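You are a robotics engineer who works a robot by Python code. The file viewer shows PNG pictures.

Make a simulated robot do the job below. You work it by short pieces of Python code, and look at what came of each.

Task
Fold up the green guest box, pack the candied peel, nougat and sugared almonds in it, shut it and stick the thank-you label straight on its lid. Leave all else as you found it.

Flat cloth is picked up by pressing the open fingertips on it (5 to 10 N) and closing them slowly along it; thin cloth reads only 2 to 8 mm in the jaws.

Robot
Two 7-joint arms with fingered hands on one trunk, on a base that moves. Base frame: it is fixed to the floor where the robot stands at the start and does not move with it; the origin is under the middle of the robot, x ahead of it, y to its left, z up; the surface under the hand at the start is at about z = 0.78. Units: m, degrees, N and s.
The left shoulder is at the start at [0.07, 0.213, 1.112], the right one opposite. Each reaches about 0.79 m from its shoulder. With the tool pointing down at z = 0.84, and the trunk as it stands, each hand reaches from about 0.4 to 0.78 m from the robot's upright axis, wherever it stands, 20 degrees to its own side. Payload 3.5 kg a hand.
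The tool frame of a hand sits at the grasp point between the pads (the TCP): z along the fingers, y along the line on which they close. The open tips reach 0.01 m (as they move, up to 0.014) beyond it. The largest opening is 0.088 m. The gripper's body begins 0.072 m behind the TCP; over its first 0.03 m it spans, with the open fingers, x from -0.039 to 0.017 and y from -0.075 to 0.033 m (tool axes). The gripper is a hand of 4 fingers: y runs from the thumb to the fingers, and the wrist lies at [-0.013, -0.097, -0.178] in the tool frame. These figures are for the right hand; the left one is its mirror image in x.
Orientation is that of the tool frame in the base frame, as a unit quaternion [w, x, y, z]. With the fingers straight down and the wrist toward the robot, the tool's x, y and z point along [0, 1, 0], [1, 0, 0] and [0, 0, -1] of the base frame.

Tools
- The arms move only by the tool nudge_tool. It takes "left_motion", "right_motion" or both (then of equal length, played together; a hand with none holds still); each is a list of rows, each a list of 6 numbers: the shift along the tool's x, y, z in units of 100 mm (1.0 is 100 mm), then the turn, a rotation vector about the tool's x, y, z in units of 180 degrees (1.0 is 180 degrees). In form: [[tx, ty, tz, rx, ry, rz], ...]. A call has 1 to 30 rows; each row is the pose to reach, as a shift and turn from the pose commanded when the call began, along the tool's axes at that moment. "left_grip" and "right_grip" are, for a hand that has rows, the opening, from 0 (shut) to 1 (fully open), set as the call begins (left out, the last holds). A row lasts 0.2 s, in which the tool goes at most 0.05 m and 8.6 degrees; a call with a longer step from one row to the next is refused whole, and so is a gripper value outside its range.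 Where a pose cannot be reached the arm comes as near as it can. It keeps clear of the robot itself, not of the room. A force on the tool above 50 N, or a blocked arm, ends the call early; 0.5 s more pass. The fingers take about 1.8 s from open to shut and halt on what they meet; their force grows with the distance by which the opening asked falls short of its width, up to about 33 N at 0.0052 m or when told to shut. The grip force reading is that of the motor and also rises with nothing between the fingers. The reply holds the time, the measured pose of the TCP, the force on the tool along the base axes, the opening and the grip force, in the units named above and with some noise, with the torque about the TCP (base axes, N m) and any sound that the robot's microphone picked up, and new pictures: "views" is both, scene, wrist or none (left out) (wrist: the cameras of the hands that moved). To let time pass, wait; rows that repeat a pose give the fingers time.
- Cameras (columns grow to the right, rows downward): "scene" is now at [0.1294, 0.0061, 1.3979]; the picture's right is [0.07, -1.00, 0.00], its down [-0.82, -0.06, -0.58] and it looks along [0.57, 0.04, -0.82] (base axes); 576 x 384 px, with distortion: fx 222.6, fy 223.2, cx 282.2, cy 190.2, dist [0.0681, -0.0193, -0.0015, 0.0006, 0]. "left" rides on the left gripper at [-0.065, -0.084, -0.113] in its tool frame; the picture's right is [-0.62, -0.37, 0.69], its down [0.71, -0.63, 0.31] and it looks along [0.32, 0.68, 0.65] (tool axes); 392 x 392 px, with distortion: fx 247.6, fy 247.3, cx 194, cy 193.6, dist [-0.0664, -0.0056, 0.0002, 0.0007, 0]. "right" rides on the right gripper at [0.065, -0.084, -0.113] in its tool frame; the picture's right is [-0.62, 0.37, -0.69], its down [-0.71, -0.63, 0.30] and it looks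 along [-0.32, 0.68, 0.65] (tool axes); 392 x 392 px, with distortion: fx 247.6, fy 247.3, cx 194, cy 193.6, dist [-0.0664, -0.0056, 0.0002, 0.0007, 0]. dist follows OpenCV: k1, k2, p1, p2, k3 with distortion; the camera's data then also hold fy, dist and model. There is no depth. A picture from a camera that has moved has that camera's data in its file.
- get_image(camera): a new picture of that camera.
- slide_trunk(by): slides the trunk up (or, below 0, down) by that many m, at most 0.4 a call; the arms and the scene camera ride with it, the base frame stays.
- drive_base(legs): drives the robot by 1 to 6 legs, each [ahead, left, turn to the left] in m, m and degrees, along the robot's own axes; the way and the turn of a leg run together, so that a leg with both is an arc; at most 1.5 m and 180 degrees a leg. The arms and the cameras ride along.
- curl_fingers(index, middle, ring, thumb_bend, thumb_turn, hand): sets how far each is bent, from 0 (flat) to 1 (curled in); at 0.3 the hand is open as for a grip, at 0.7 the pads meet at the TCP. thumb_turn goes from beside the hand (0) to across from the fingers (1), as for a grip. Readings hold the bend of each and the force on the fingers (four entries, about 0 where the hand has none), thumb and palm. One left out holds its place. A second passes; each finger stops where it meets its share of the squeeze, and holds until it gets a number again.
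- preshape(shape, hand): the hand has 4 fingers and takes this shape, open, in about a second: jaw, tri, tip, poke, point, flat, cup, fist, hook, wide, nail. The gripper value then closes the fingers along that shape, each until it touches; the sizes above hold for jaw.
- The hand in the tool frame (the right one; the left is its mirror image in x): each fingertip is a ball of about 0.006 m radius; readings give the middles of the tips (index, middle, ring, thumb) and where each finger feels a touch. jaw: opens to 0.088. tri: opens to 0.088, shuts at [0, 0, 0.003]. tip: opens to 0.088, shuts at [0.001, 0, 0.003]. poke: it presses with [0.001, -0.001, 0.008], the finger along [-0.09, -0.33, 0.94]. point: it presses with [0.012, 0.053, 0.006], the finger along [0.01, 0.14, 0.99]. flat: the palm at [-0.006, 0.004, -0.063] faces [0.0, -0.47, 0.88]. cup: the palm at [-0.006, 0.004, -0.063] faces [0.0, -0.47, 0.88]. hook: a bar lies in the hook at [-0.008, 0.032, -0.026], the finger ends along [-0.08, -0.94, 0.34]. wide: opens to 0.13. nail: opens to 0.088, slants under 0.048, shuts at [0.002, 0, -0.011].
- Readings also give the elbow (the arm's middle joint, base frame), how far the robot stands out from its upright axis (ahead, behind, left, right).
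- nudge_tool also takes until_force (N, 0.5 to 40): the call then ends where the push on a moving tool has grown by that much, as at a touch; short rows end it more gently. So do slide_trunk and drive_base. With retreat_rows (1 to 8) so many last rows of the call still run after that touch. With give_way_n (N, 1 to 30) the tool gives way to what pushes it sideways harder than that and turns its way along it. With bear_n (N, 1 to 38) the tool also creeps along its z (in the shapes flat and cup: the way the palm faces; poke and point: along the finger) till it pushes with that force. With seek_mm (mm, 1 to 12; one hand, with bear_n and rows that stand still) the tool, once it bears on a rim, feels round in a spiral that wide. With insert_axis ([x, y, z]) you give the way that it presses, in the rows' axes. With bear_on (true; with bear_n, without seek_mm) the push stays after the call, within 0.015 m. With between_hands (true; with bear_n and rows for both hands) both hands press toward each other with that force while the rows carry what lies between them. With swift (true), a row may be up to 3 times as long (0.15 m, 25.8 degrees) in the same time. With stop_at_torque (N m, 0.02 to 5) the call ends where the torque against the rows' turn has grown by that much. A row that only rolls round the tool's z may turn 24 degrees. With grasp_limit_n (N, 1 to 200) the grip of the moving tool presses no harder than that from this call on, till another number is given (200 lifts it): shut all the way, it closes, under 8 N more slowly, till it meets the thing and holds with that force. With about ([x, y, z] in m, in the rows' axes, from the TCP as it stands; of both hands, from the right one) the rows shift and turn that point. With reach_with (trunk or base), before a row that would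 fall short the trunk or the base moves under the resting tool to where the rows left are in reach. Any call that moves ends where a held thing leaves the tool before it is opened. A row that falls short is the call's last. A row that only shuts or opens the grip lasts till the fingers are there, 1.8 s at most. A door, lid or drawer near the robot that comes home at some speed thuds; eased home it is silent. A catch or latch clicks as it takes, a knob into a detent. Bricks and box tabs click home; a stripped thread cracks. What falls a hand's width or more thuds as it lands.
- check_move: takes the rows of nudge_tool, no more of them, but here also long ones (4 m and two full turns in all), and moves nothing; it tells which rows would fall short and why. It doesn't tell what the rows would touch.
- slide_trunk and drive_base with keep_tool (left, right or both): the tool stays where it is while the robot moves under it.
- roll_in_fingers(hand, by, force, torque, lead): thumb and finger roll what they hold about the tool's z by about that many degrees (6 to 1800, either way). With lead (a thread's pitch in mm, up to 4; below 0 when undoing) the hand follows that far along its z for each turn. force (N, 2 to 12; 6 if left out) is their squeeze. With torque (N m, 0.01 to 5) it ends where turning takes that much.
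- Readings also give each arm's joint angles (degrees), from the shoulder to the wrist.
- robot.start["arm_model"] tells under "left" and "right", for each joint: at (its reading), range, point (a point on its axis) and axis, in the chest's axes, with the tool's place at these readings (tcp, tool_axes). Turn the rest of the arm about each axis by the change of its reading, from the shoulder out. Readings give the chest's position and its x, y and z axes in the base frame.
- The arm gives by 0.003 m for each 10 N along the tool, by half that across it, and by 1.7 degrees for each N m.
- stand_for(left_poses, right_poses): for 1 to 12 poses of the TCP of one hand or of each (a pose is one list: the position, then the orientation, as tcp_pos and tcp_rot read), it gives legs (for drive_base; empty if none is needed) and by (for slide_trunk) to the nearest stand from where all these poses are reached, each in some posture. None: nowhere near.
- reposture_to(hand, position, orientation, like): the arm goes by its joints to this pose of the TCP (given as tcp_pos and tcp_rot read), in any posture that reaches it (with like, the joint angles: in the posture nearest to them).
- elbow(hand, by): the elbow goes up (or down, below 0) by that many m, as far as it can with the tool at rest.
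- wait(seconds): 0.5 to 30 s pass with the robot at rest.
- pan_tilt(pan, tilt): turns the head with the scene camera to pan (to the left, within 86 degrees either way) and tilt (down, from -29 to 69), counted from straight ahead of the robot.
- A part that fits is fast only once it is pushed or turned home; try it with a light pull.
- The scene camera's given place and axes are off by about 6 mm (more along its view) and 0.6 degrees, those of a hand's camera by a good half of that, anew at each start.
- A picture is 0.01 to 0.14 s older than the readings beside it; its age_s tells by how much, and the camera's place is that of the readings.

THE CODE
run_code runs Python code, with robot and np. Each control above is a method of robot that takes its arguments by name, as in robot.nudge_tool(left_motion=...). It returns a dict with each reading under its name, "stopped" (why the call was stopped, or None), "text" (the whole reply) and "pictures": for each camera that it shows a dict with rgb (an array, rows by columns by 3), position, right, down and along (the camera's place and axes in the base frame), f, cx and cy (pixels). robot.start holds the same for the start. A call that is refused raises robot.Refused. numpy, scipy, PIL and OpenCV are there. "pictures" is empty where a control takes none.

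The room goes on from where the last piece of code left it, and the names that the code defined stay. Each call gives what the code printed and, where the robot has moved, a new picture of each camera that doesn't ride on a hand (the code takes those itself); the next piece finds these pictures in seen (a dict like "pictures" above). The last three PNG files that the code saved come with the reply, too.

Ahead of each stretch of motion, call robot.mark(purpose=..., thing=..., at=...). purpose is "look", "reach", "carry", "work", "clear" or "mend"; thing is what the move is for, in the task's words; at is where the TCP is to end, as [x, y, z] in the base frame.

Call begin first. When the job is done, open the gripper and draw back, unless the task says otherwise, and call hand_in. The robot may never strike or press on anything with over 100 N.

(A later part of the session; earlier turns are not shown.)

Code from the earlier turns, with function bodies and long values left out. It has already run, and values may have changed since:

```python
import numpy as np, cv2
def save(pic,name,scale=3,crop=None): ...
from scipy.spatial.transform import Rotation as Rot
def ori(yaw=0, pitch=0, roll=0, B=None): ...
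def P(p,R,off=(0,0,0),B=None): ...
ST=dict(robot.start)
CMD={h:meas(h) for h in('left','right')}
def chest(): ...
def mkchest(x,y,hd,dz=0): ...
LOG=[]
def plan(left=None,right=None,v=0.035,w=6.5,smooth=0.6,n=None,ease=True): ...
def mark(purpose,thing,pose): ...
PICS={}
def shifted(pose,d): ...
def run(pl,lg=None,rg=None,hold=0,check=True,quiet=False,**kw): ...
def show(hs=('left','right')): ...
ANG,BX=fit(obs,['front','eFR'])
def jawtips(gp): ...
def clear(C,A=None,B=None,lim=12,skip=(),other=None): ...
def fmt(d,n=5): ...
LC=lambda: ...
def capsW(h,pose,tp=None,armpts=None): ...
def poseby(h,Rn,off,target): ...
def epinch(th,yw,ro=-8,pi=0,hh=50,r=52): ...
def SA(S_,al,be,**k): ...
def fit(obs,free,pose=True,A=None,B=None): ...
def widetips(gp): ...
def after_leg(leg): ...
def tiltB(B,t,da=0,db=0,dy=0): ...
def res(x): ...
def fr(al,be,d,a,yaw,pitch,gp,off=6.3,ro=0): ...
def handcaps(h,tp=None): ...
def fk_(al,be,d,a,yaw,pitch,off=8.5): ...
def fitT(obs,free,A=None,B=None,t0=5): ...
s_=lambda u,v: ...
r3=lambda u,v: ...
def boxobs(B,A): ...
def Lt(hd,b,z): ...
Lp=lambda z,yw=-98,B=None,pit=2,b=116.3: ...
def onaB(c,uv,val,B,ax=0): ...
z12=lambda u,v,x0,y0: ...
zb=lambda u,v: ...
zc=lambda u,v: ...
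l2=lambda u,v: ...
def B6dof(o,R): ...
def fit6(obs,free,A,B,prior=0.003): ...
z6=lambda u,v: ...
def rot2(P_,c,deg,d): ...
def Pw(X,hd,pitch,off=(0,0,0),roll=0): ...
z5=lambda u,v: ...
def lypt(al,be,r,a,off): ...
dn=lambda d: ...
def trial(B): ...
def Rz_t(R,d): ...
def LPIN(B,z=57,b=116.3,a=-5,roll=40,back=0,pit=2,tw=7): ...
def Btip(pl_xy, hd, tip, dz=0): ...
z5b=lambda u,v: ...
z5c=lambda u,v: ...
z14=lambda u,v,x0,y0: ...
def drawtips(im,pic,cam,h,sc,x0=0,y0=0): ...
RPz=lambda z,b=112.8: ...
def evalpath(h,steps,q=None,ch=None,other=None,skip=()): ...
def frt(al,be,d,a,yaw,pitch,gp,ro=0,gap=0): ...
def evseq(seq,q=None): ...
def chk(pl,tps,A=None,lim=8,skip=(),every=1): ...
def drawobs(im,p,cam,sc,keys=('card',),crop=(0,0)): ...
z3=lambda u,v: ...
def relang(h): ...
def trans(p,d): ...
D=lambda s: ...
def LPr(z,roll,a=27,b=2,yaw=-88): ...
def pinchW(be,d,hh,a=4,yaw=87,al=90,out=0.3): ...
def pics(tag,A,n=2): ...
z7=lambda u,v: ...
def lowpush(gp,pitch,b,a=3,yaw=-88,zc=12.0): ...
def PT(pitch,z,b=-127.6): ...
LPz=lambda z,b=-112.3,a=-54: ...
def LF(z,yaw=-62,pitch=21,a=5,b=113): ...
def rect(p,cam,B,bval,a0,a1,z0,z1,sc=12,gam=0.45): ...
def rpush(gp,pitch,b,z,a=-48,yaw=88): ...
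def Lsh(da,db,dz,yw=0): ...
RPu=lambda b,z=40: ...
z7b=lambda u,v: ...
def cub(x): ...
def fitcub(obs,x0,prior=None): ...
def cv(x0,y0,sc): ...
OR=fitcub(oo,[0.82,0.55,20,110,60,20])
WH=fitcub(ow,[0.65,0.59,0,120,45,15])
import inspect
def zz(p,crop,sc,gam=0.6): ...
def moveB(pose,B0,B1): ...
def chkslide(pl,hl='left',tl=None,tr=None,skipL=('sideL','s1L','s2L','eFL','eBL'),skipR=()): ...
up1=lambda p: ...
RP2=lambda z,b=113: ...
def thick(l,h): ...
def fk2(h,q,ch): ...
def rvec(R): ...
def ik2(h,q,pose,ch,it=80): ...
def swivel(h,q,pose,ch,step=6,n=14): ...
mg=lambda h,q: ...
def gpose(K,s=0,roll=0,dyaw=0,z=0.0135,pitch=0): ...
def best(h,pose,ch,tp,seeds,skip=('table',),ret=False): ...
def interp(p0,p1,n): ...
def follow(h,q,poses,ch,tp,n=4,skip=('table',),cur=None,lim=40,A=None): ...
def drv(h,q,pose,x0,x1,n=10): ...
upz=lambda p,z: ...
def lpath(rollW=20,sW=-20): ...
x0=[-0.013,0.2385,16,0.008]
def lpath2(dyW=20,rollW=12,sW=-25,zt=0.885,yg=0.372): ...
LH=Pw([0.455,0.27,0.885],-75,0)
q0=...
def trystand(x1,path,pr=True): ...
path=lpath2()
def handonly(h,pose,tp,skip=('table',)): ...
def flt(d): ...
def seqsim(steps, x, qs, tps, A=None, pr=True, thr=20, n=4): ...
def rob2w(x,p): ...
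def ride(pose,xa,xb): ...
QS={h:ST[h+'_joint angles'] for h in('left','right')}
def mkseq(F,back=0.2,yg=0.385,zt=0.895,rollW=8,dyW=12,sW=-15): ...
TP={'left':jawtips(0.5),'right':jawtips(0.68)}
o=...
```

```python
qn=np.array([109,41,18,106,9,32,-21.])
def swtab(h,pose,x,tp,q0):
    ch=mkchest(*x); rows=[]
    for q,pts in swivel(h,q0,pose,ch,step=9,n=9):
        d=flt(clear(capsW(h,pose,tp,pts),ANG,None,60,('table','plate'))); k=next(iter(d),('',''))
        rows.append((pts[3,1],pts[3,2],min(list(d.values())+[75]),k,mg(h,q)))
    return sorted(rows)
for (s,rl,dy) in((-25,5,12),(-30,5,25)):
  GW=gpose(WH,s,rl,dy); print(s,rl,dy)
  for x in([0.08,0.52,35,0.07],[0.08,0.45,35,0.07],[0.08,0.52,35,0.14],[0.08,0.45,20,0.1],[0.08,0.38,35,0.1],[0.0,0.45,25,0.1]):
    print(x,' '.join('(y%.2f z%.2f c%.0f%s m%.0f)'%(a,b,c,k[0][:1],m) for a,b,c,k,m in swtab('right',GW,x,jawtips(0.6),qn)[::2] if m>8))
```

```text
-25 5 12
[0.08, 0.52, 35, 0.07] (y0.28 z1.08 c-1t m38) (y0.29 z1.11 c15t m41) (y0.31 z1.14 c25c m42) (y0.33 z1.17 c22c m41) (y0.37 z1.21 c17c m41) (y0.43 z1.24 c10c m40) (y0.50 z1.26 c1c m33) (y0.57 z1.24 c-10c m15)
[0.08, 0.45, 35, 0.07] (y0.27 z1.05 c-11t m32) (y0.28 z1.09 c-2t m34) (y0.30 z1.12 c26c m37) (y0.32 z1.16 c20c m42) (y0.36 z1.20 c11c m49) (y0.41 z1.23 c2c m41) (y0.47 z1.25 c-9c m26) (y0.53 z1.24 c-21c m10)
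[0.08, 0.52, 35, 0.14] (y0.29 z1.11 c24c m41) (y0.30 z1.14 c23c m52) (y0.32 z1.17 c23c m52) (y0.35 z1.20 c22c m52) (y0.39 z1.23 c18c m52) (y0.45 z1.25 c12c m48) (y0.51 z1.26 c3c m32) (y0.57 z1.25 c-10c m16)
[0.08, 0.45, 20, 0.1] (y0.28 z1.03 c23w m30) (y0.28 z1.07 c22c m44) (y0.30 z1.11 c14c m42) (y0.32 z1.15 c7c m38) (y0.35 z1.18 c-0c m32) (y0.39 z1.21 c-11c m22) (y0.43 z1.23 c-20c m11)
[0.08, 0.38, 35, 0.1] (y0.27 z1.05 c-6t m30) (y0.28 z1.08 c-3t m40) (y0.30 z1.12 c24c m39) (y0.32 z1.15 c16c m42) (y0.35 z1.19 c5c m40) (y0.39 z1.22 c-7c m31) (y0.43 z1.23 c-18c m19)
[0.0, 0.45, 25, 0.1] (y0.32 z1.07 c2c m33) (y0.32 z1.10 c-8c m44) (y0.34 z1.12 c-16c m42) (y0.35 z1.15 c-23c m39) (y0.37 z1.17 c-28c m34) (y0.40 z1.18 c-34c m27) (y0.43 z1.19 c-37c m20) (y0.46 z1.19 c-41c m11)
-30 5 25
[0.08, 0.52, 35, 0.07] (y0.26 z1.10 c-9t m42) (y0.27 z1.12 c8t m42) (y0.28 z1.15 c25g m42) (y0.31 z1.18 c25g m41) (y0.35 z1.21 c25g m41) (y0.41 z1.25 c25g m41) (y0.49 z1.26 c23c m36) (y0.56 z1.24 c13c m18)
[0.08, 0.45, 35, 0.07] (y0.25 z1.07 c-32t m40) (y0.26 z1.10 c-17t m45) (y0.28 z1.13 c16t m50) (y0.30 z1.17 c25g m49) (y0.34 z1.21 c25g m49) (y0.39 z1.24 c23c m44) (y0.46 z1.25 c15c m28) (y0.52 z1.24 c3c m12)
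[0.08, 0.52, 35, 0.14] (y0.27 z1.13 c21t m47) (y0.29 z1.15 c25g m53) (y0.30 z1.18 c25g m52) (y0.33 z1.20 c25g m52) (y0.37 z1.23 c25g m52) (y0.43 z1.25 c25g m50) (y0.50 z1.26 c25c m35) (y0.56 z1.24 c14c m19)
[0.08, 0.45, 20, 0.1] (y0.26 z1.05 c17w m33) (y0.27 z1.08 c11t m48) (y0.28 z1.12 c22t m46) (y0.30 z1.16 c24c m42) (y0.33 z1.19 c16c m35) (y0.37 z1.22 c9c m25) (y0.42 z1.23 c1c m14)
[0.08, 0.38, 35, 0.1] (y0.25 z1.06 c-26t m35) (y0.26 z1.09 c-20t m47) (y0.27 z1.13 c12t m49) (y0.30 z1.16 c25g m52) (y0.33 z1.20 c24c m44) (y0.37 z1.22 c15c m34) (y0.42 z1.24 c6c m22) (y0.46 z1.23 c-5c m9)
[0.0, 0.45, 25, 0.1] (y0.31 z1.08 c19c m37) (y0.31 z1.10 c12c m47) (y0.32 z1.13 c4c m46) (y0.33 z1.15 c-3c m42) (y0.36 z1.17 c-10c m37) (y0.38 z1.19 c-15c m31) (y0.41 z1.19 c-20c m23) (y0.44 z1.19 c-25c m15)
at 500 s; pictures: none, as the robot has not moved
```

```python
def mkseq2(F,yg=0.405,zt=0.90,rollW=2,dyW=25,sW=-27,yw=70):
    GO=gpose(OR,0,0); GW=gpose(WH,sW,rollW,dyW)
    ent=Pw([0.46,yg-0.02,zt],yw+8,0); gap=Pw([0.58,yg,zt],yw,0); far=Pw([0.69,yg+0.04,zt-0.02],yw-20,0)
    r0=Pw([0.42,0.25,zt],84,5); l0=Pw(rob2w(x0,[0.40,0.24,0.95]),x0[2]-60,10)
    PO=P([8,52,16],ori(90,0)); PW=P([35,-10,17],ori(90,0,-8)); w0=(GW[0]+[0.02,-0.08,0.05],GW[1]); m=Pw([0.44,0.27,zt],88,0)
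    R=lambda nm,p:(nm,'arm',{'right':p})
    return [('lift','arm',{'right':upz(CMD['right'],0.035)}),('lift2','arm',{'left':upz(CMD['left'],0.05)}),('park','arm',{'left':l0,'right':r0}),('tr','keep',x0[:3]+F[3:]),('side','keepR',F),
      R('ent',ent),R('gap',gap),R('far',far),R('ovO',upz(GO,0.05)),R('O',GO),R('upO',upz(GO,0.05)),R('far',far),R('gap',gap),R('ent',ent),R('m',m),R('ovB',upz(PO,0.09)),R('PO',PO),R('up',upz(PO,0.09)),R('m',m),R('ent',ent),R('gap',gap),
      R('w0',w0),R('ovW',upz(GW,0.025)),R('W',GW),R('w0',w0),R('gap',gap),R('ent',ent),R('m',m),R('ovB',upz(PW,0.09)),R('PW',PW)]
src=inspect.getsource(seqsim).replace("elif kind=='keep':","elif kind=='keep' or (kind=='keepR' and h=='right') or (kind=='keepL' and h=='left'):")
exec(src)
for F in([0.08,0.52,35,0.1],[0.08,0.46,35,0.1],[0.06,0.50,45,0.1],[0.09,0.52,25,0.1],[0.08,0.52,35,0.14],[0.08,0.52,35,0.05]):
    print(F); o=seqsim(mkseq2(F),x0,QS,TP)
for nm,w,q,c in o: print(nm,q['right'].round(),fk2('right',q['right'],mkchest(*F))[2][3].round(2))
```

```text
[0.08, 0.52, 35, 0.1]
   lift.l 7 sideL/th1 m18 | lift.r 10 other palm/ring1 m14 | lift2.l 11 sideL/th2 m18 | lift2.r 5 other palm/palm m14 | park.r 9 other idx1/mid1 m15 | ent.r 27 s1L/th3 m4 | gap.r 22 tuck/fore1 m9 | ent.r 22 tuck/fore1 m4 | m.r 29 s1L/th3 m7 | ovB.r 17 s1L/mid3 m12 | PO.r 8 s2L/ring1 m14 | up.r 8 s2L/ring1 m10 | m.r 17 s1L/mid3 m11 | ent.r 99  m5 | gap.r 22 tuck/fore1 m9 | W.r 16 card/fore m33 | ent.r 22 tuck/fore1 m5 | m.r 29 s1L/th3 m7 | ovB.r 14 lid/ring3 m5 | PW.r 11 back/ring1 m6
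[0.08, 0.46, 35, 0.1]
   lift.l 7 sideL/th1 m18 | lift.r 10 other palm/ring1 m14 | lift2.l 11 sideL/th2 m18 | lift2.r 5 other palm/palm m14 | park.r 9 other idx1/mid1 m15 | side.r 99  m8 | ent.r 27 s1L/th3 m1 | gap.r 20 tuck/fore1 m6 | ent.r 20 tuck/fore1 m1 | m.r 29 s1L/th3 m2 | ovB.r 17 s1L/mid3 m15 | PO.r 8 s2L/ring1 m21 | up.r 8 s2L/ring1 m17 | m.r 17 s1L/mid3 m10 | ent.r 99  m1 | gap.r 20 tuck/fore1 m6 | ovW.r 14 card/fore m29 | W.r 9 card/fore m29 | ent.r 20 tuck/fore1 m1 | m.r 29 s1L/th3 m2 | ovB.r 14 lid/ring3 m11 | PW.r 11 back/ring1 m13
[0.06, 0.5, 45, 0.1]
   lift.l 7 sideL/th1 m18 | lift.r 10 other palm/ring1 m14 | lift2.l 11 sideL/th2 m18 | lift2.r 5 other palm/palm m14 | park.r 9 other idx1/mid1 m15 | side.r 99  m6 | ent.r 27 s1L/th3 m6 | ent.r 22 tuck/fore1 m6 | m.r 29 s1L/th3 m9 | ovB.r 17 s1L/mid3 m5 | PO.r 8 s2L/ring1 m6 | up.r 8 s2L/ring1 m3 | m.r 17 s1L/mid3 m3 | ent.r 99  m4 | gap.r 21 tuck/fore1 m5 | w0.r 99  m7 | ovW.r 11 card/fore m16 | W.r -5 card/fore m16 | w0.r 11 card/fore m19 | gap.r 24 tuck/fore m4 | ent.r 21 tuck/fore1 m3 | m.r 29 s1L/th3 m3 | ovB.r 19 lid/ring1 m0 E0.018 | PW.r 11 back/ring1 m0 E0.009
[0.09, 0.52, 25, 0.1]
   lift.l 7 sideL/th1 m18 | lift.r 10 other palm/ring1 m14 | lift2.l 11 sideL/th2 m18 | lift2.r 5 other palm/palm m14 | park.r 9 other idx1/mid1 m15 | ent.r 27 s1L/th3 m5 | ent.r 22 tuck/fore1 m5 | m.r 29 s1L/th3 m7 | ovB.r 17 s1L/mid3 m20 | PO.r 8 s2L/ring1 m23 | up.r 8 s2L/ring1 m20 | m.r 17 s1L/mid3 m17 | ent.r 99  m5 | ovW.r 16 card/fore m26 | W.r 11 card/fore m26 | ent.r 22 tuck/fore1 m5 | m.r 29 s1L/th3 m7 | ovB.r 14 lid/ring3 m14 | PW.r 11 back/ring1 m17
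[0.08, 0.52, 35, 0.14]
   lift.l 7 sideL/th1 m18 | lift.r 10 other palm/ring1 m14 | lift2.l 11 sideL/th2 m18 | lift2.r 5 other palm/palm m14 | park.r 9 other idx1/mid1 m15 | side.r 99  m9 | ovB.r 17 s1L/mid3 m9 | PO.r 8 s2L/ring1 m12 | up.r 8 s2L/ring1 m7 | m.r 17 s1L/mid3 m7 | ent.r 99  m8 | gap.r 19 tuck/fore1 m10 | W.r 14 card/fore m28 | ent.r 19 tuck/fore1 m7 | m.r 29 s1L/th3 m6 | ovB.r 14 lid/ring3 m3 | PW.r 11 back/ring1 m5
[0.08, 0.52, 35, 0.05]
   lift.l 7 sideL/th1 m18 | lift.r 10 other palm/ring1 m14 | lift2.l 11 sideL/th2 m18 | lift2.r 5 other palm/palm m14 | park.r 9 other idx1/mid1 m15 | side.r 99  m6 | ent.r 27 s1L/th3 m0 E0.005 | gap.r 24 tuck/fore1 m5 | ent.r 25 tuck/fore1 m0 E0.005 | m.r 29 s1L/th3 m3 | ovB.r 17 s1L/mid3 m15 | PO.r 8 s2L/ring1 m16 | up.r 8 s2L/ring1 m16 | m.r 17 s1L/mid3 m15 | ent.r 99  m0 E0.005 | gap.r 25 tuck/fore1 m5 | ovW.r 18 card/fore m32 | W.r 14 card/fore m34 | ent.r 25 tuck/fore1 m0 E0.005 | m.r 29 s1L/th3 m3 | ovB.r 14 lid/ring3 m6 | PW.r 11 back/ring1 m7
lift [135.  16. -14. 130. -52.   0. -86.] [0.49 0.44 1.34]
lift2 [135.  16. -14. 130. -52.   0. -86.] [0.49 0.44 1.34]
park [139.   4.  -9. 123. -43.  -3. -69.] [0.45 0.49 1.37]
tr [131.   5.  -8. 121. -43.   1. -73.] [0.47 0.5  1.34]
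side [ 151.   50.  -96.  126.  -65.  -36. -128.] [0.46 0.23 1.31]
ent [ 144.   33.  -67.  144.  -55.   -9. -114.] [0.48 0.32 1.35]
gap [142.  31. -50. 124. -50.  -7. -83.] [0.49 0.34 1.34]
far [133.  30. -33. 106. -37.   3. -51.] [0.51 0.37 1.31]
ovO [107.  21.  -9.  63. -14.  -7. -13.] [0.54 0.45 1.22]
O [ 98.  22.  -7.  56. -15.  -5. -12.] [0.55 0.45 1.17]
upO [107.  21.  -9.  63. -14.  -7. -13.] [0.54 0.45 1.22]
far [133.  30. -33. 106. -37.   3. -51.] [0.51 0.37 1.31]
gap [142.  30. -50. 124. -50.  -7. -83.] [0.49 0.34 1.34]
ent [ 144.   33.  -67.  144.  -55.   -9. -114.] [0.48 0.32 1.35]
m [ 148.   43.  -87.  129.  -58.  -31. -128.] [0.47 0.26 1.33]
ovB [ 155.   55.  -95.  106.  -64.  -41. -120.] [0.45 0.21 1.29]
PO [ 152.   69.  -84.   98.  -53.  -35. -124.] [0.45 0.17 1.23]
up [ 154.   55.  -95.  106.  -64.  -41. -119.] [0.45 0.21 1.29]
m [ 148.   43.  -87.  129.  -58.  -31. -128.] [0.47 0.26 1.33]
ent [ 145.   33.  -67.  144.  -54.   -9. -114.] [0.48 0.32 1.35]
gap [143.  31. -50. 124. -49.  -7. -83.] [0.49 0.34 1.34]
w0 [126.  21. -20. 112. -18.  23. -19.] [0.52 0.42 1.3 ]
ovW [120.  11.  -7. 109.  -6.  27.  -5.] [0.51 0.49 1.28]
W [115.  12.  -7. 106.  -6.  28.  -5.] [0.52 0.49 1.26]
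w0 [126.  21. -20. 112. -18.  23. -19.] [0.52 0.43 1.3 ]
gap [142.  30. -51. 124. -50.  -7. -83.] [0.49 0.34 1.34]
ent [ 144.   33.  -67.  144.  -55.   -9. -114.] [0.48 0.32 1.35]
m [ 148.   43.  -87.  129.  -58.  -31. -128.] [0.47 0.26 1.33]
ovB [ 164.   65. -107.   87.  -77.  -41. -112.] [0.43 0.17 1.26]
PW [ 162.   78.  -99.   79.  -69.  -37. -116.] [0.43 0.15 1.2 ]
at 500 s; pictures: none, as the robot has not moved
```

```python
def elbow_sim(h,q,pose,ch,by):
    z0=fk2(h,q,ch)[2][3,2]; sw=swivel(h,q,pose,ch,step=3,n=25); y0=fk2(h,q,ch)[2][3]
    return min(sw,key=lambda o:abs(o[1][3,2]-(z0+by))+0.05*np.linalg.norm(o[1][3]-y0))[0]
src=inspect.getsource(seqsim) if False else src
src2=src.replace("        paths={h:interp","        if kind=='elbow':\n            qs['right']=elbow_sim('right',qs['right'],cur['right'],mkchest(*x),arg); continue\n        paths={h:interp")
exec(src2)
def mkseq3(F,el=0,yg=0.405,zt=0.89,rollW=2,dyW=25,sW=-27,yw=68):
    GO=gpose(OR,0,0); GW=gpose(WH,sW,rollW,dyW)
    ent=Pw([0.48,yg-0.025,zt],yw+10,0); gap=Pw([0.58,yg+0.005,zt+0.005],yw,0); far=Pw([0.69,yg+0.04,zt-0.02],yw-20,0)
    r0=Pw([0.43,0.19,zt+0.005],86,4); l0=Pw(rob2w(x0,[0.36,0.25,0.96]),x0[2]-50,10)
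    PO=P([8,52,16],ori(90,0)); PW=P([33,-10,17],ori(90,0,-7)); w0=(GW[0]+[0.02,-0.08,0.05],GW[1]); m=Pw([0.455,0.27,zt],86,0)
    R=lambda nm,p:(nm,'arm',{'right':p})
    return [('lift','arm',{'right':shifted(CMD['right'],[0,-12,30])}),('r0','arm',{'right':r0}),('lift2','arm',{'left':upz(CMD['left'],0.05)}),('park','arm',{'left':l0}),('tr','keepR',x0[:3]+F[3:]),('side','keepR',F)]+([('el','elbow',el)] if el else [])+[
      R('m',m),R('ent',ent),R('gap',gap),R('far',far),R('ovO',upz(GO,0.05)),R('O',GO),R('upO',upz(GO,0.05)),R('far',far),R('gap',gap),R('ent',ent),R('m',m),R('ovB',upz(PO,0.09)),R('PO',PO),R('up',upz(PO,0.09)),R('m',m),R('ent',ent),R('gap',gap),
      R('w0',w0),R('ovW',upz(GW,0.025)),R('W',GW),R('w0',w0),R('gap',gap),R('ent',ent),R('m',m),R('ovB',upz(PW,0.09)),R('PW',PW)]
for F,el in(([0.07,0.52,30,0.11],0),([0.07,0.52,30,0.11],-0.04),([0.07,0.55,27,0.11],-0.03),([0.06,0.54,30,0.09],-0.03),([0.08,0.55,25,0.11],0),([0.08,0.55,25,0.11],-0.03)):
    print(F,el); o=seqsim(mkseq3(F,el),x0,QS,TP,thr=22)
    print('      ',[(nm,q['right'].round().astype(int).tolist()) for nm,w,q,c in o if nm in('O','W','PW')])
```

```text
.r -18 other palm/ring2 m16 | lift2.l 11 sideL/th2 m18 | lift2.r -20 other palm/ring1 m22 | park.l 99  m6 | tr.l 99  m6 | side.l 99  m6 | m.l 99  m6 | m.r 19 s1L/th3 m14 | ent.l 99  m6 | gap.l 99  m6 | gap.r 20 tuck/fore m18 | far.l 99  m6 | ovO.l 99  m6 | O.l 99  m6 | O.r 5 card/elbow m9 | upO.l 99  m6 | far.l 99  m6 | gap.l 99  m6 | ent.l 99  m6 | ent.r 22 wingL/ring_ m8 | m.l 99  m6 | m.r 19 s1L/th3 m7 | ovB.l 99  m6 | ovB.r 14 s1L/mid3 m6 | PO.l 99  m6 | PO.r 8 s2L/ring1 m7 | up.l 99  m6 | up.r 8 s2L/ring1 m6 | m.l 99  m6 | m.r 14 s1L/mid3 m7 | ent.l 99  m6 | ent.r 23 s1L/th3 m7 | gap.l 99  m6 | gap.r 22 wingL/ring_ m8 | w0.l 99  m6 | ovW.l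 99  m6 | W.l 99  m6 | W.r 22 card/fore m50 | w0.l 99  m6 | gap.l 99  m6 | gap.r 26 tuck/fore m10 | ent.l 99  m6 | ent.r 22 wingL/ring_ m6 | m.l 99  m6 | m.r 19 s1L/th3 m5 | ovB.l 99  m6 | ovB.r 16 lid/ring3 m4 | PW.l 99  m6 | PW.r 12 lid/fore1 m4
       [('O', [69, 17, 27, 11, 0, -25, -33]), ('W', [93, 36, 36, 91, 15, 28, -36]), ('PW', [166, 84, -82, 75, -43, -44, -128])]
[0.07, 0.52, 30, 0.11] -0.04
   lift.l 7 sideL/th1 m18 | lift.r 9 other palm/ring1 m14 | r0.l 7 sideL/th1 m18 | r0.r -18 other palm/ring2 m16 | lift2.l 11 sideL/th2 m18 | lift2.r -20 other palm/ring1 m22 | park.l 99  m6 | tr.l 99  m6 | side.l 99  m6 | m.l 99  m6 | m.r 19 s1L/th3 m0 | ent.l 99  m6 | ent.r 23 s1L/th3 m0 | gap.l 99  m6 | gap.r 16 tuck/fore m1 | far.l 99  m6 | far.r 99  m1 | ovO.l 99  m6 | ovO.r -3 card/fore m8 | O.l 99  m6 | O.r 4 card/elbow m1 | upO.l 99  m6 | upO.r 31 card/fore m0 E0.002 | far.l 99  m6 | far.r 99  m0 E0.082 | gap.l 99  m6 | gap.r -19 tuck/fore m0 E0.152 | ent.l 99  m6 | ent.r -49 tuck/fore m0 E0.246 | m.l 99  m6 | m.r -47 tuck/fore m0 E0.291 | ovB.l 99  m6 | ovB.r 14 tuck/ring_ m0 E0.214 | PO.l 99  m6 | PO.r -48 lid/fore m0 E0.086 | up.l 99  m6 | up.r -52 tuck/fore m0 E0.214 | m.l 99  m6 | m.r 11 tuck/cam m0 E0.291 | ent.l 99  m6 | ent.r 19 tuck/cam m0 E0.273 | gap.l 99  m6 | gap.r -15 tuck/fore m0 E0.152 | w0.l 99  m6 | w0.r -8 tuck/fore m0 E0.110 | ovW.l 99  m6 | ovW.r 23 table/ring1 m0 E0.108 | W.l 99  m6 | W.r -5 table/ring1 m0 E0.103 | w0.l 99  m6 | w0.r 6 table/ring1 m0 E0.110 | gap.l 99  m6 | gap.r -19 tuck/fore m0 E0.152 | ent.l 99  m6 | ent.r -49 tuck/fore m0 E0.246 | m.l 99  m6 | m.r -47 tuck/fore m0 E0.291 | ovB.l 99  m6 | ovB.r -10 lid/palm m0 E0.149 | PW.l 99  m6 | PW.r -50 lid/fore m0 E0.036
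       [('O', [59, 11, -146, 11, -4, 37, 140]), ('W', [70, 10, -87, 2, -56, 6, 86]), ('PW', [21, 58, -109, 2, -84, 114, -56])]
[0.07, 0.55, 27, 0.11] -0.03
   lift.l 7 sideL/th1 m18 | lift.r 9 other palm/ring1 m14 | r0.l 7 sideL/th1 m18 | r0.r -18 other palm/ring2 m16 | lift2.l 11 sideL/th2 m18 | lift2.r -20 other palm/ring1 m22 | park.l 99  m6 | tr.l 99  m6 | side.l 99  m6 | m.l 99  m6 | m.r 19 s1L/th3 m0 | ent.l 99  m6 | ent.r 23 s1L/th3 m0 | gap.l 99  m6 | gap.r 18 tuck/fore m0 | far.l 99  m6 | far.r 99  m0 | ovO.l 99  m6 | ovO.r 0 card/fore m8 | O.l 99  m6 | O.r -3 card/fore m0 E0.003 | upO.l 99  m6 | upO.r 24 card/fore m0 | far.l 99  m6 | far.r 99  m0 E0.075 | gap.l 99  m6 | gap.r -13 tuck/fore m0 E0.146 | ent.l 99  m6 | ent.r -52 tuck/fore m0 E0.247 | m.l 99  m6 | m.r -42 tuck/fore m0 E0.266 | ovB.l 99  m6 | ovB.r -10 tuck/ring_ m0 E0.186 | PO.l 99  m6 | PO.r -51 tuck/fore m0 E0.065 | up.l 99  m6 | up.r -52 tuck/fore m0 E0.186 | m.l 99  m6 | m.r -13 tuck/cam m0 E0.266 | ent.l 99  m6 | ent.r -2 tuck/cam m0 E0.262 | gap.l 99  m6 | gap.r -14 tuck/fore m0 E0.146 | w0.l 99  m6 | w0.r -5 tuck/fore m0 E0.105 | ovW.l 99  m6 | ovW.r 15 table/ring1 m0 E0.108 | W.l 99  m6 | W.r -10 table/idx1 m0 E0.103 | w0.l 99  m6 | w0.r -0 table/ring1 m0 E0.105 | gap.l 99  m6 | gap.r -19 tuck/fore m0 E0.146 | ent.l 99  m6 | ent.r -52 tuck/fore m0 E0.247 | m.l 99  m6 | m.r -42 tuck/fore m0 E0.266 | ovB.l 99  m6 | ovB.r -16 lid/thenar m0 E0.119 | PW.l 99  m6 | PW.r -52 lid/fore m0 E0.019
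       [('O', [59, 11, -147, 11, -2, 37, 140]), ('W', [68, 11, -84, 2, -54, 7, 81]), ('PW', [26, 59, -106, 2, -84, 106, -53])]
[0.06, 0.54, 30, 0.09] -0.03
   lift.l 7 sideL/th1 m18 | lift.r 9 other palm/ring1 m14 | r0.l 7 sideL/th1 m18 | r0.r -18 other palm/ring2 m16 | lift2.l 11 sideL/th2 m18 | lift2.r -20 other palm/ring1 m22 | park.l 99  m6 | tr.l 99  m6 | side.l 99  m6 | m.l 99  m6 | m.r 19 s1L/th3 m0 | ent.l 99  m6 | ent.r 23 s1L/th3 m0 | gap.l 99  m6 | gap.r 18 tuck/fore m0 | far.l 99  m6 | far.r 99  m0 | ovO.l 99  m6 | ovO.r -22 card/fore m2 | O.l 99  m6 | O.r -7 card/elbow m8 | upO.l 99  m6 | upO.r 4 card/elbow m8 | far.l 99  m6 | far.r 35 card/elbow m2 | gap.l 99  m6 | gap.r 25 tuck/fore m1 | ent.l 99  m6 | ent.r 18 tuck/fore m1 | m.l 99  m6 | m.r 19 s1L/th3 m1 | ovB.l 99  m6 | ovB.r 14 s1L/mid3 m1 | PO.l 99  m6 | PO.r 8 s2L/ring1 m1 | up.l 99  m6 | up.r 8 s2L/ring1 m1 | m.l 99  m6 | m.r 14 s1L/mid3 m1 | ent.l 99  m6 | ent.r 23 s1L/th3 m1 | gap.l 99  m6 | gap.r 18 tuck/fore m1 | w0.l 99  m6 | w0.r -37 card/fore m1 | ovW.l 99  m6 | ovW.r -52 card/fore m0 E0.006 | W.l 99  m6 | W.r -52 card/fore m0 | w0.l 99  m6 | w0.r -50 card/fore m1 | gap.l 99  m6 | gap.r -33 card/fore m0 E0.044 | ent.l 99  m6 | ent.r 15 card/fore m0 E0.106 | m.l 99  m6 | m.r -14 wingL/palm m0 E0.164 | ovB.l 99  m6 | ovB.r -14 lid/palm m0 E0.148 | PW.l 99  m6 | PW.r -14 lid/palm m0 E0.071
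       [('O', [64, 11, -127, 10, -18, 36, 115]), ('W', [25, -23, -147, 92, -30, 66, 118]), ('PW', [19, 25, -80, 77, 4, 115, 30])]
[0.08, 0.55, 25, 0.11] 0
   lift.l 7 sideL/th1 m18 | lift.r 9 other palm/ring1 m14 | r0.l 7 sideL/th1 m18 | r0.r -18 other palm/ring2 m16 | lift2.l 11 sideL/th2 m18 | lift2.r -20 other palm/ring1 m22 | park.l 99  m6 | tr.l 99  m6 | side.l 99  m6 | m.l 99  m6 | m.r 19 s1L/th3 m16 | ent.l 99  m6 | gap.l 99  m6 | gap.r 21 tuck/fore m19 | far.l 99  m6 | ovO.l 99  m6 | O.l 99  m6 | O.r -0 card/elbow m9 | upO.l 99  m6 | far.l 99  m6 | gap.l 99  m6 | ent.l 99  m6 | ent.r 22 wingL/ring_ m8 | m.l 99  m6 | m.r 19 s1L/th3 m7 | ovB.l 99  m6 | ovB.r 14 s1L/mid3 m7 | PO.l 99  m6 | PO.r 8 s2L/ring1 m7 | up.l 99  m6 | up.r 8 s2L/ring1 m7 | m.l 99  m6 | m.r 14 s1L/mid3 m7 | ent.l 99  m6 | ent.r 23 s1L/th3 m7 | gap.l 99  m6 | gap.r 22 wingL/ring_ m9 | w0.l 99  m6 | ovW.l 99  m6 | W.l 99  m6 | W.r 21 card/fore m50 | w0.l 99  m6 | gap.l 99  m6 | ent.l 99  m6 | ent.r 22 wingL/ring_ m6 | m.l 99  m6 | m.r 19 s1L/th3 m5 | ovB.l 99  m6 | ovB.r 16 lid/ring3 m4 | PW.l 99  m6 | PW.r 12 lid/fore1 m4
       [('O', [69, 14, 27, 11, 0, -26, -36]), ('W', [92, 34, 37, 91, 14, 28, -40]), ('PW', [166, 84, -73, 72, -31, -50, -134])]
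[0.08, 0.55, 25, 0.11] -0.03
   lift.l 7 sideL/th1 m18 | lift.r 9 other palm/ring1 m14 | r0.l 7 sideL/th1 m18 | r0.r -18 other palm/ring2 m16 | lift2.l 11 sideL/th2 m18 | lift2.r -20 other palm/ring1 m22 | park.l 99  m6 | tr.l 99  m6 | side.l 99  m6 | m.l 99  m6 | m.r 19 s1L/th3 m1 | ent.l 99  m6 | ent.r 23 s1L/th3 m1 | gap.l 99  m6 | gap.r 17 tuck/fore m1 | far.l 99  m6 | far.r 99  m1 | ovO.l 99  m6 | ovO.r -8 card/fore m7 | O.l 99  m6 | O.r -1 card/elbow m1 | upO.l 99  m6 | upO.r 27 card/fore m0 E0.001 | far.l 99  m6 | far.r 99  m0 E0.078 | gap.l 99  m6 | gap.r -19 tuck/fore m0 E0.150 | ent.l 99  m6 | ent.r -51 tuck/fore m0 E0.245 | m.l 99  m6 | m.r -50 tuck/fore m0 E0.279 | ovB.l 99  m6 | ovB.r -6 tuck/ring_ m0 E0.194 | PO.l 99  m6 | PO.r -52 lid/fore m0 E0.072 | up.l 99  m6 | up.r -48 tuck/fore m0 E0.194 | m.l 99  m6 | m.r -3 tuck/cam m0 E0.279 | ent.l 99  m6 | ent.r 1 tuck/cam m0 E0.272 | gap.l 99  m6 | gap.r -14 tuck/fore m0 E0.150 | w0.l 99  m6 | w0.r -6 tuck/fore m0 E0.108 | ovW.l 99  m6 | ovW.r 18 table/ring1 m0 E0.109 | W.l 99  m6 | W.r -7 table/ring1 m0 E0.105 | w0.l 99  m6 | w0.r 4 table/ring1 m0 E0.108 | gap.l 99  m6 | gap.r -19 tuck/fore m0 E0.150 | ent.l 99  m6 | ent.r -51 tuck/fore m0 E0.245 | m.l 99  m6 | m.r -50 tuck/fore m0 E0.279 | ovB.l 99  m6 | ovB.r -16 lid/thenar m0 E0.129 | PW.l 99  m6 | PW.r -52 tuck/fore m0 E0.024
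       [('O', [60, 8, -146, 11, -4, 37, 137]), ('W', [70, 9, -82, 2, -57, 4, 80]), ('PW', [28, 57, -112, 2, -84, 109, -54])]
at 500 s; pictures: none, as the robot has not moved
```

```python
def tail(yg=0.405,zt=0.89,rollW=3,dyW=25,sW=-27,yw=68):
    GO=gpose(OR,-6,2); GW=gpose(WH,sW,rollW,dyW)
    ent=Pw([0.48,yg-0.025,zt],yw+10,0); gap=Pw([0.58,yg+0.005,zt+0.005],yw,0); far=Pw([0.69,yg+0.04,zt-0.02],yw-20,0)
    PO=P([12,52,16],ori(90,0)); PW=P([31,-10,17],ori(90,0,-6)); w0=(GW[0]+[0.02,-0.08,0.05],GW[1]); m=Pw([0.455,0.27,zt+0.003],86,0)
    return [('m',m),('ent',ent),('gap',gap),('far',far),('ovO',upz(GO,0.05)),('O',GO),('upO',upz(GO,0.05)),('far',far),('gap',gap),('ent',ent),('m',m),('ovB',upz(PO,0.09)),('PO',PO),('up',upz(PO,0.09)),('m',m),('ent',ent),('gap',gap),
      ('w0',w0),('ovW',upz(GW,0.025)),('W',GW),('w0',w0),('gap',gap),('ent',ent),('m',m),('ovB',upz(PW,0.09)),('PW',PW)]
r0=Pw([0.41,0.17,0.90],85,4)
qr0,o=follow('right',np.array(ST['right_joint angles']),[('a',shifted(CMD['right'],[0,-12,30])),('r0',r0)],chest(),jawtips(0.68),cur=CMD['right'])
T_=tail(); res=[]
for x in(0.07,0.085):
  for y in(0.46,0.50,0.54):
    for hd in(30,35,40):
      for dz in(0.07,0.10):
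        F=[x,y,hd,dz]; q,m1,e1,_=drv('right',qr0,r0,x0,x0[:3]+F[3:],3); q,m2,e2,_=drv('right',q,r0,x0[:3]+F[3:],F,6)
        q,o=follow('right',q,T_,mkchest(*F),jawtips(0.68),cur=r0,n=2,skip=('table','plate','s2L','s1L','sideL','eFL','eBL','back'))
        c=min(o,key=lambda z:z[1][0]); m=min(o,key=lambda z:z[2]); qO=[z for z in o if z[0]=='O'][0][5]; cw=[z for z in o if z[0]=='W'][0][1][0]
        res.append((min(c[1][0],2*m[2],2*m2),F,'c%.0f %s %s m%.0f %s q4O %.0f cW %.0f drv m%.0f e%.3f'%(c[1][0],c[0],c[1][1],m[2],m[0],qO[3],cw,m2,max(z[3] for z in o))))
for r_ in sorted(res,key=lambda z:-z[0])[:14]: print(r_[1],r_[2])
```

```text
[0.07, 0.46, 30, 0.07] c11 PW ('lid', 'fore1') m6 ent q4O 12 cW 13 drv m12 e0.003
[0.07, 0.5, 35, 0.07] c11 PW ('lid', 'fore1') m7 ent q4O 41 cW 12 drv m11 e0.000
[0.07, 0.5, 35, 0.1] c11 PW ('lid', 'fore1') m6 ovB q4O 30 cW 14 drv m9 e0.000
[0.07, 0.54, 30, 0.07] c11 PW ('lid', 'fore1') m9 ovB q4O 35 cW 13 drv m12 e0.000
[0.07, 0.54, 30, 0.1] c11 PW ('lid', 'fore1') m6 ovB q4O 20 cW 14 drv m10 e0.000
[0.085, 0.5, 30, 0.1] c11 PW ('lid', 'fore1') m9 ent q4O 29 cW 14 drv m12 e0.000
[0.085, 0.54, 30, 0.07] c11 PW ('lid', 'fore1') m8 ent q4O 46 cW 17 drv m12 e0.000
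[0.085, 0.54, 30, 0.1] c11 PW ('lid', 'fore1') m7 ovB q4O 37 cW 18 drv m9 e0.000
[0.085, 0.5, 35, 0.1] c11 PW ('lid', 'fore1') m5 ovB q4O 42 cW 16 drv m8 e0.000
[0.085, 0.46, 30, 0.1] c11 PW ('lid', 'fore1') m5 ovB q4O 11 cW 24 drv m14 e0.002
[0.085, 0.5, 30, 0.07] c11 PW ('lid', 'fore1') m5 ent q4O 40 cW 12 drv m13 e0.000
[0.085, 0.46, 35, 0.1] c11 PW ('lid', 'fore1') m5 ent q4O 34 cW 13 drv m11 e0.000
[0.07, 0.5, 30, 0.1] c10 O ('card', 'elbow') m7 ovB q4O 12 cW 20 drv m13 e0.004
[0.07, 0.46, 40, 0.1] c10 W ('card', 'fore') m5 ovB q4O 35 cW 10 drv m8 e0.000
at 500 s; pictures: none, as the robot has not moved
```

```python
pl=plan(right=[shifted(CMD['right'],[0,-3,14]),shifted(CMD['right'],[0,-18,34]),r0],v=0.025)
chk(pl,{'left':jawtips(0.05),'right':widetips(0.12)},ANG,lim=8)
mark('clear','green guest box',r0)
r=run(pl)
show(['left'])
T=sorted([(l['right_grip_width'],l['right_fingertips']) for l in LOG if l.get('right_shape')=='wide' and max(l['right_finger forces'])<1.0 and 'right_fingertips' in l],key=lambda z:z[0])
lastw=-1
for w_,t in T:
    if w_-lastw>0.008: print(w_,(np.array(t)*1000).round(1).tolist()); lastw=w_
T=sorted([(l['right_grip_width'],l['right_fingertips']) for l in LOG if l.get('right_shape')=='jaw' and max(l['right_finger forces'])<1.0 and 'right_fingertips' in l],key=lambda z:z[0])
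lastw=-1
for w_,t in T:
    if w_-lastw>0.008: print('jaw',w_,(np.array(t)*1000).round(1).tolist()); lastw=w_
```

```text
0  r e0.000 mg15 y0.023 | r: s1L/mid3:2 s1L/idx3:2 s2L/mid3:3 s2L/idx3:3
1  r e0.000 mg13 y0.012 | r: other palm/ring2:10
2  r e0.000 mg13 y0.010 | r: other palm/ring2:8
3  r e0.000 mg15 y0.012 | r: other palm/ring2:11
4  r e0.000 mg15 y0.014 | r: other palm/ring2:15
t 501.7 stopped: None
  !! ['stops so far: 1']
  right tcp [-39.4  41.9 118. ] err [ 1.  -1.1 -2. ] F [ 0.6  0.  -0.2] mF None w 0.0158 ff [0.0, 0.0, 0.0, 0.0, 0.0, 0.1] q [143.  12. -22. 130. -46. -11. -84.] elb [0.32 0.04 1.34]
     tips [[-43.6, 55.7, 115.7], [-29.9, 55.8, 115.7], [-16.1, 54.3, 119.3], [-40.6, 27.7, 114.7]] touch None
t 501.7 stopped: None
  !! ['stops so far: 1']
  left tcp [ 12.4 118.1  53.8] err [2.  2.8 1.3] F [-0.1 -0.2  0.4] mF None w 0.0 ff [16.9, 7.6, 3.6, 0.0, 28.3, 0.0] q [ 100.   -5.   55.   67.   20.  -41. -107.] elb [0.29 0.5  1.16]
     tips [[6.8, 113.9, 52.0], [19.5, 113.2, 50.8], [34.3, 112.6, 52.1], [13.8, 128.6, 50.8]] touch [[6.9, 116.6, 50.5], [20.2, 116.6, 50.4], [35.2, 116.0, 52.8], [13.7, 125.8, 51.2]]
0.0001 [[5.9, 3.0, 3.1], [-10.1, 0.5, 2.0], [-23.8, 2.9, -0.2], [0.0, -3.7, 2.3]]
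0.0129 [[5.2, 12.6, 3.0], [-10.4, 12.8, 1.9], [-23.5, 13.0, 0.2], [-0.8, -13.0, 1.4]]
0.0266 [[5.4, 20.3, 3.1], [-10.1, 20.4, 2.8], [-22.7, 20.4, -0.2], [-0.2, -20.6, 2.6]]
0.0391 [[4.6, 24.7, 3.1], [-9.3, 26.0, 3.7], [-22.6, 26.3, 0.5], [0.3, -25.5, 3.2]]
0.0513 [[4.9, 30.8, 3.6], [-10.2, 31.4, 4.1], [-23.3, 32.0, -0.2], [-0.2, -32.6, 3.3]]
0.0788 [[4.8, 44.9, 2.4], [-9.3, 44.4, 2.9], [-23.3, 44.4, -0.6], [-0.2, -46.3, 2.5]]
0.089 [[4.4, 49.6, 2.5], [-9.8, 50.4, 3.1], [-22.9, 50.2, -0.4], [-0.2, -50.9, 0.7]]
0.1292 [[4.5, 70.8, -13.1], [-8.2, 70.2, -11.1], [-23.2, 71.2, -13.5], [0.3, -70.2, -13.6]]
jaw 0.0666 [[5.3, 38.4, 2.6], [-9.9, 38.9, 3.1], [-22.6, 38.8, 1.3], [-0.3, -38.7, 3.2]]
jaw 0.0813 [[3.4, 47.1, 3.2], [-10.1, 45.8, 4.0], [-24.0, 45.3, 0.7], [-0.2, -49.3, 2.2]]
at 502 s; pictures: scene
```

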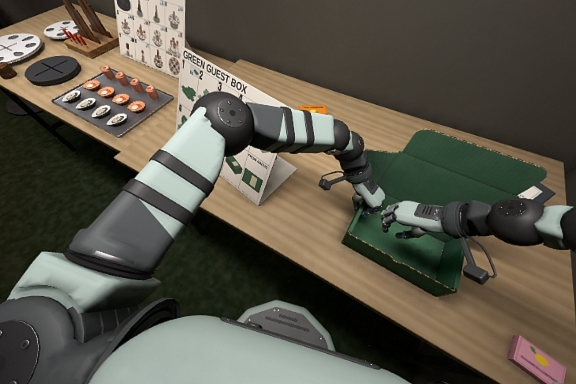

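```python
F=[0.08,0.535,30,0.08]
QS={h:ST[h+'_joint angles'] for h in('left','right')}
for pr_,yw,pt in(([0.40,0.26,0.90],-45,15),([0.40,0.22,0.89],-55,10),([0.42,0.2,0.89],-60,10)):
    l0=Pw(rob2w(x0,pr_),x0[2]+yw,pt)
    o=seqsim([('lift2','arm',{'left':upz(CMD['left'],0.048)}),('park','arm',{'left':l0}),('tr','keepR',x0[:3]+F[3:]),('side','keepR',F)],x0,QS,{'left':jawtips(0.35),'right':widetips(0.12)},thr=40,n=6)
    print([round(z[1]['left'][2]) for z in o],o[-1][2]['left'].round(),o[-1][3]['left'][0].round(3))
```

```text
lift2.l 6 sideL/th2 m18 | lift2.r 10 other palm/ring1 m14 | park.l 33 card/ring3 m14
[18, 14, 14, 14] [ 126.   96.   49.  130.   38.   -4. -101.] [0.296 0.96  0.972]
   lift2.l 6 sideL/th2 m18 | lift2.r 10 other palm/ring1 m14 | park.l 25 sideL/idx3 m15
[18, 15, 15, 15] [125.  82.  46. 129.  34.  -6. -99.] [0.316 0.926 0.962]
   lift2.l 6 sideL/th2 m18 | lift2.r 10 other palm/ring1 m14 | park.l 20 card/ring3 m20
[18, 20, 20, 20] [121.  74.  47. 124.  28. -10. -99.] [0.344 0.918 0.962]
at 502 s; pictures: none, as the robot has not moved
```

```python
l0=Pw(rob2w(x0,[0.40,0.26,0.90]),x0[2]-45,15)
c0=CMD['left']
pl=plan(left=[shifted(c0,[0,1,42]),shifted(c0,[-40,60,62]),l0],v=0.04)
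pl={'left':[c0]*2+pl['left']}
chk(pl,{'left':jawtips(0.35),'right':widetips(0.12)},ANG,lim=10)
mark('clear','green guest box',l0)
r=run(pl,lg=0.35,grasp_limit_n=200)
```

```text
0  l e0.000 mg17 | l: sideL/th1:5 s1L/th1:6 s1L/thenar:6 sideL/thenar:6
1  l e0.000 mg17 | l: sideL/th1:5 s1L/th1:6 s1L/thenar:6 sideL/thenar:6
2  l e0.000 mg18 | l: other ring1/palm:7 s2L/idx3:9 sideL/th2:9 sideL/th3:10
3  l e0.000 mg22 | l: s1L/idx3:7 s1L/mid3:7 s2L/mid3:8 s2L/idx3:8
4  l e0.000 mg29 | l: 
5  l e0.000 mg37 | l: 
6  l e0.000 mg44 | l: 
7  l e0.000 mg37 | l: 
8  l e0.000 mg31 | l: 
9  l e0.000 mg26 | l: 
10  l e0.000 mg22 | l: 
11  l e0.000 mg19 | l: 
12  l e0.000 mg16 | l: 
13  l e0.000 mg14 | l: 
14  l e0.000 mg13 | l: 
15  l e0.000 mg13 | l: 
16  l e0.000 mg12 | l: 
t 507.3 stopped: None
  !! ['stops so far: 1']
  left tcp [-160.5  468.9  119.3] err [ 2.1  0.5 -0.7] F [ 0.4 -0.6 -0.6] mF None w 0.0309 ff [0.0, 0.1, 0.0, 0.0, 0.0, 0.0] q [ 132.   97.   44.  132.   39.   -3. -100.] elb [-0.09  0.75  1.09]
     tips [[-144.4, 455.0, 122.2], [-137.7, 468.0, 121.4], [-130.4, 479.4, 125.3], [-178.9, 478.2, 111.8]] touch None
at 507 s; pictures: scene
```

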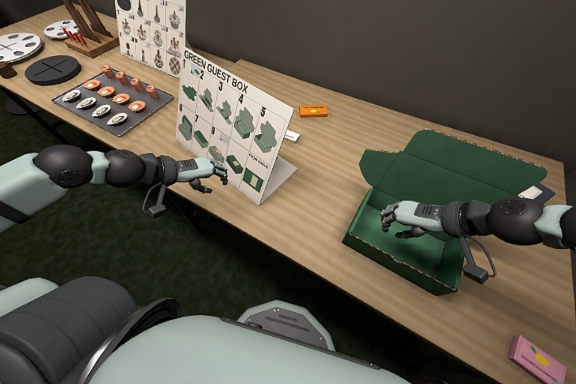

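```python
pics('free',ANG,4)
save(PICS['s_free'],'c.png',12,(496,325,576,384))
```

```text
at 507 s; pictures: a.png, b.png, c.png
```

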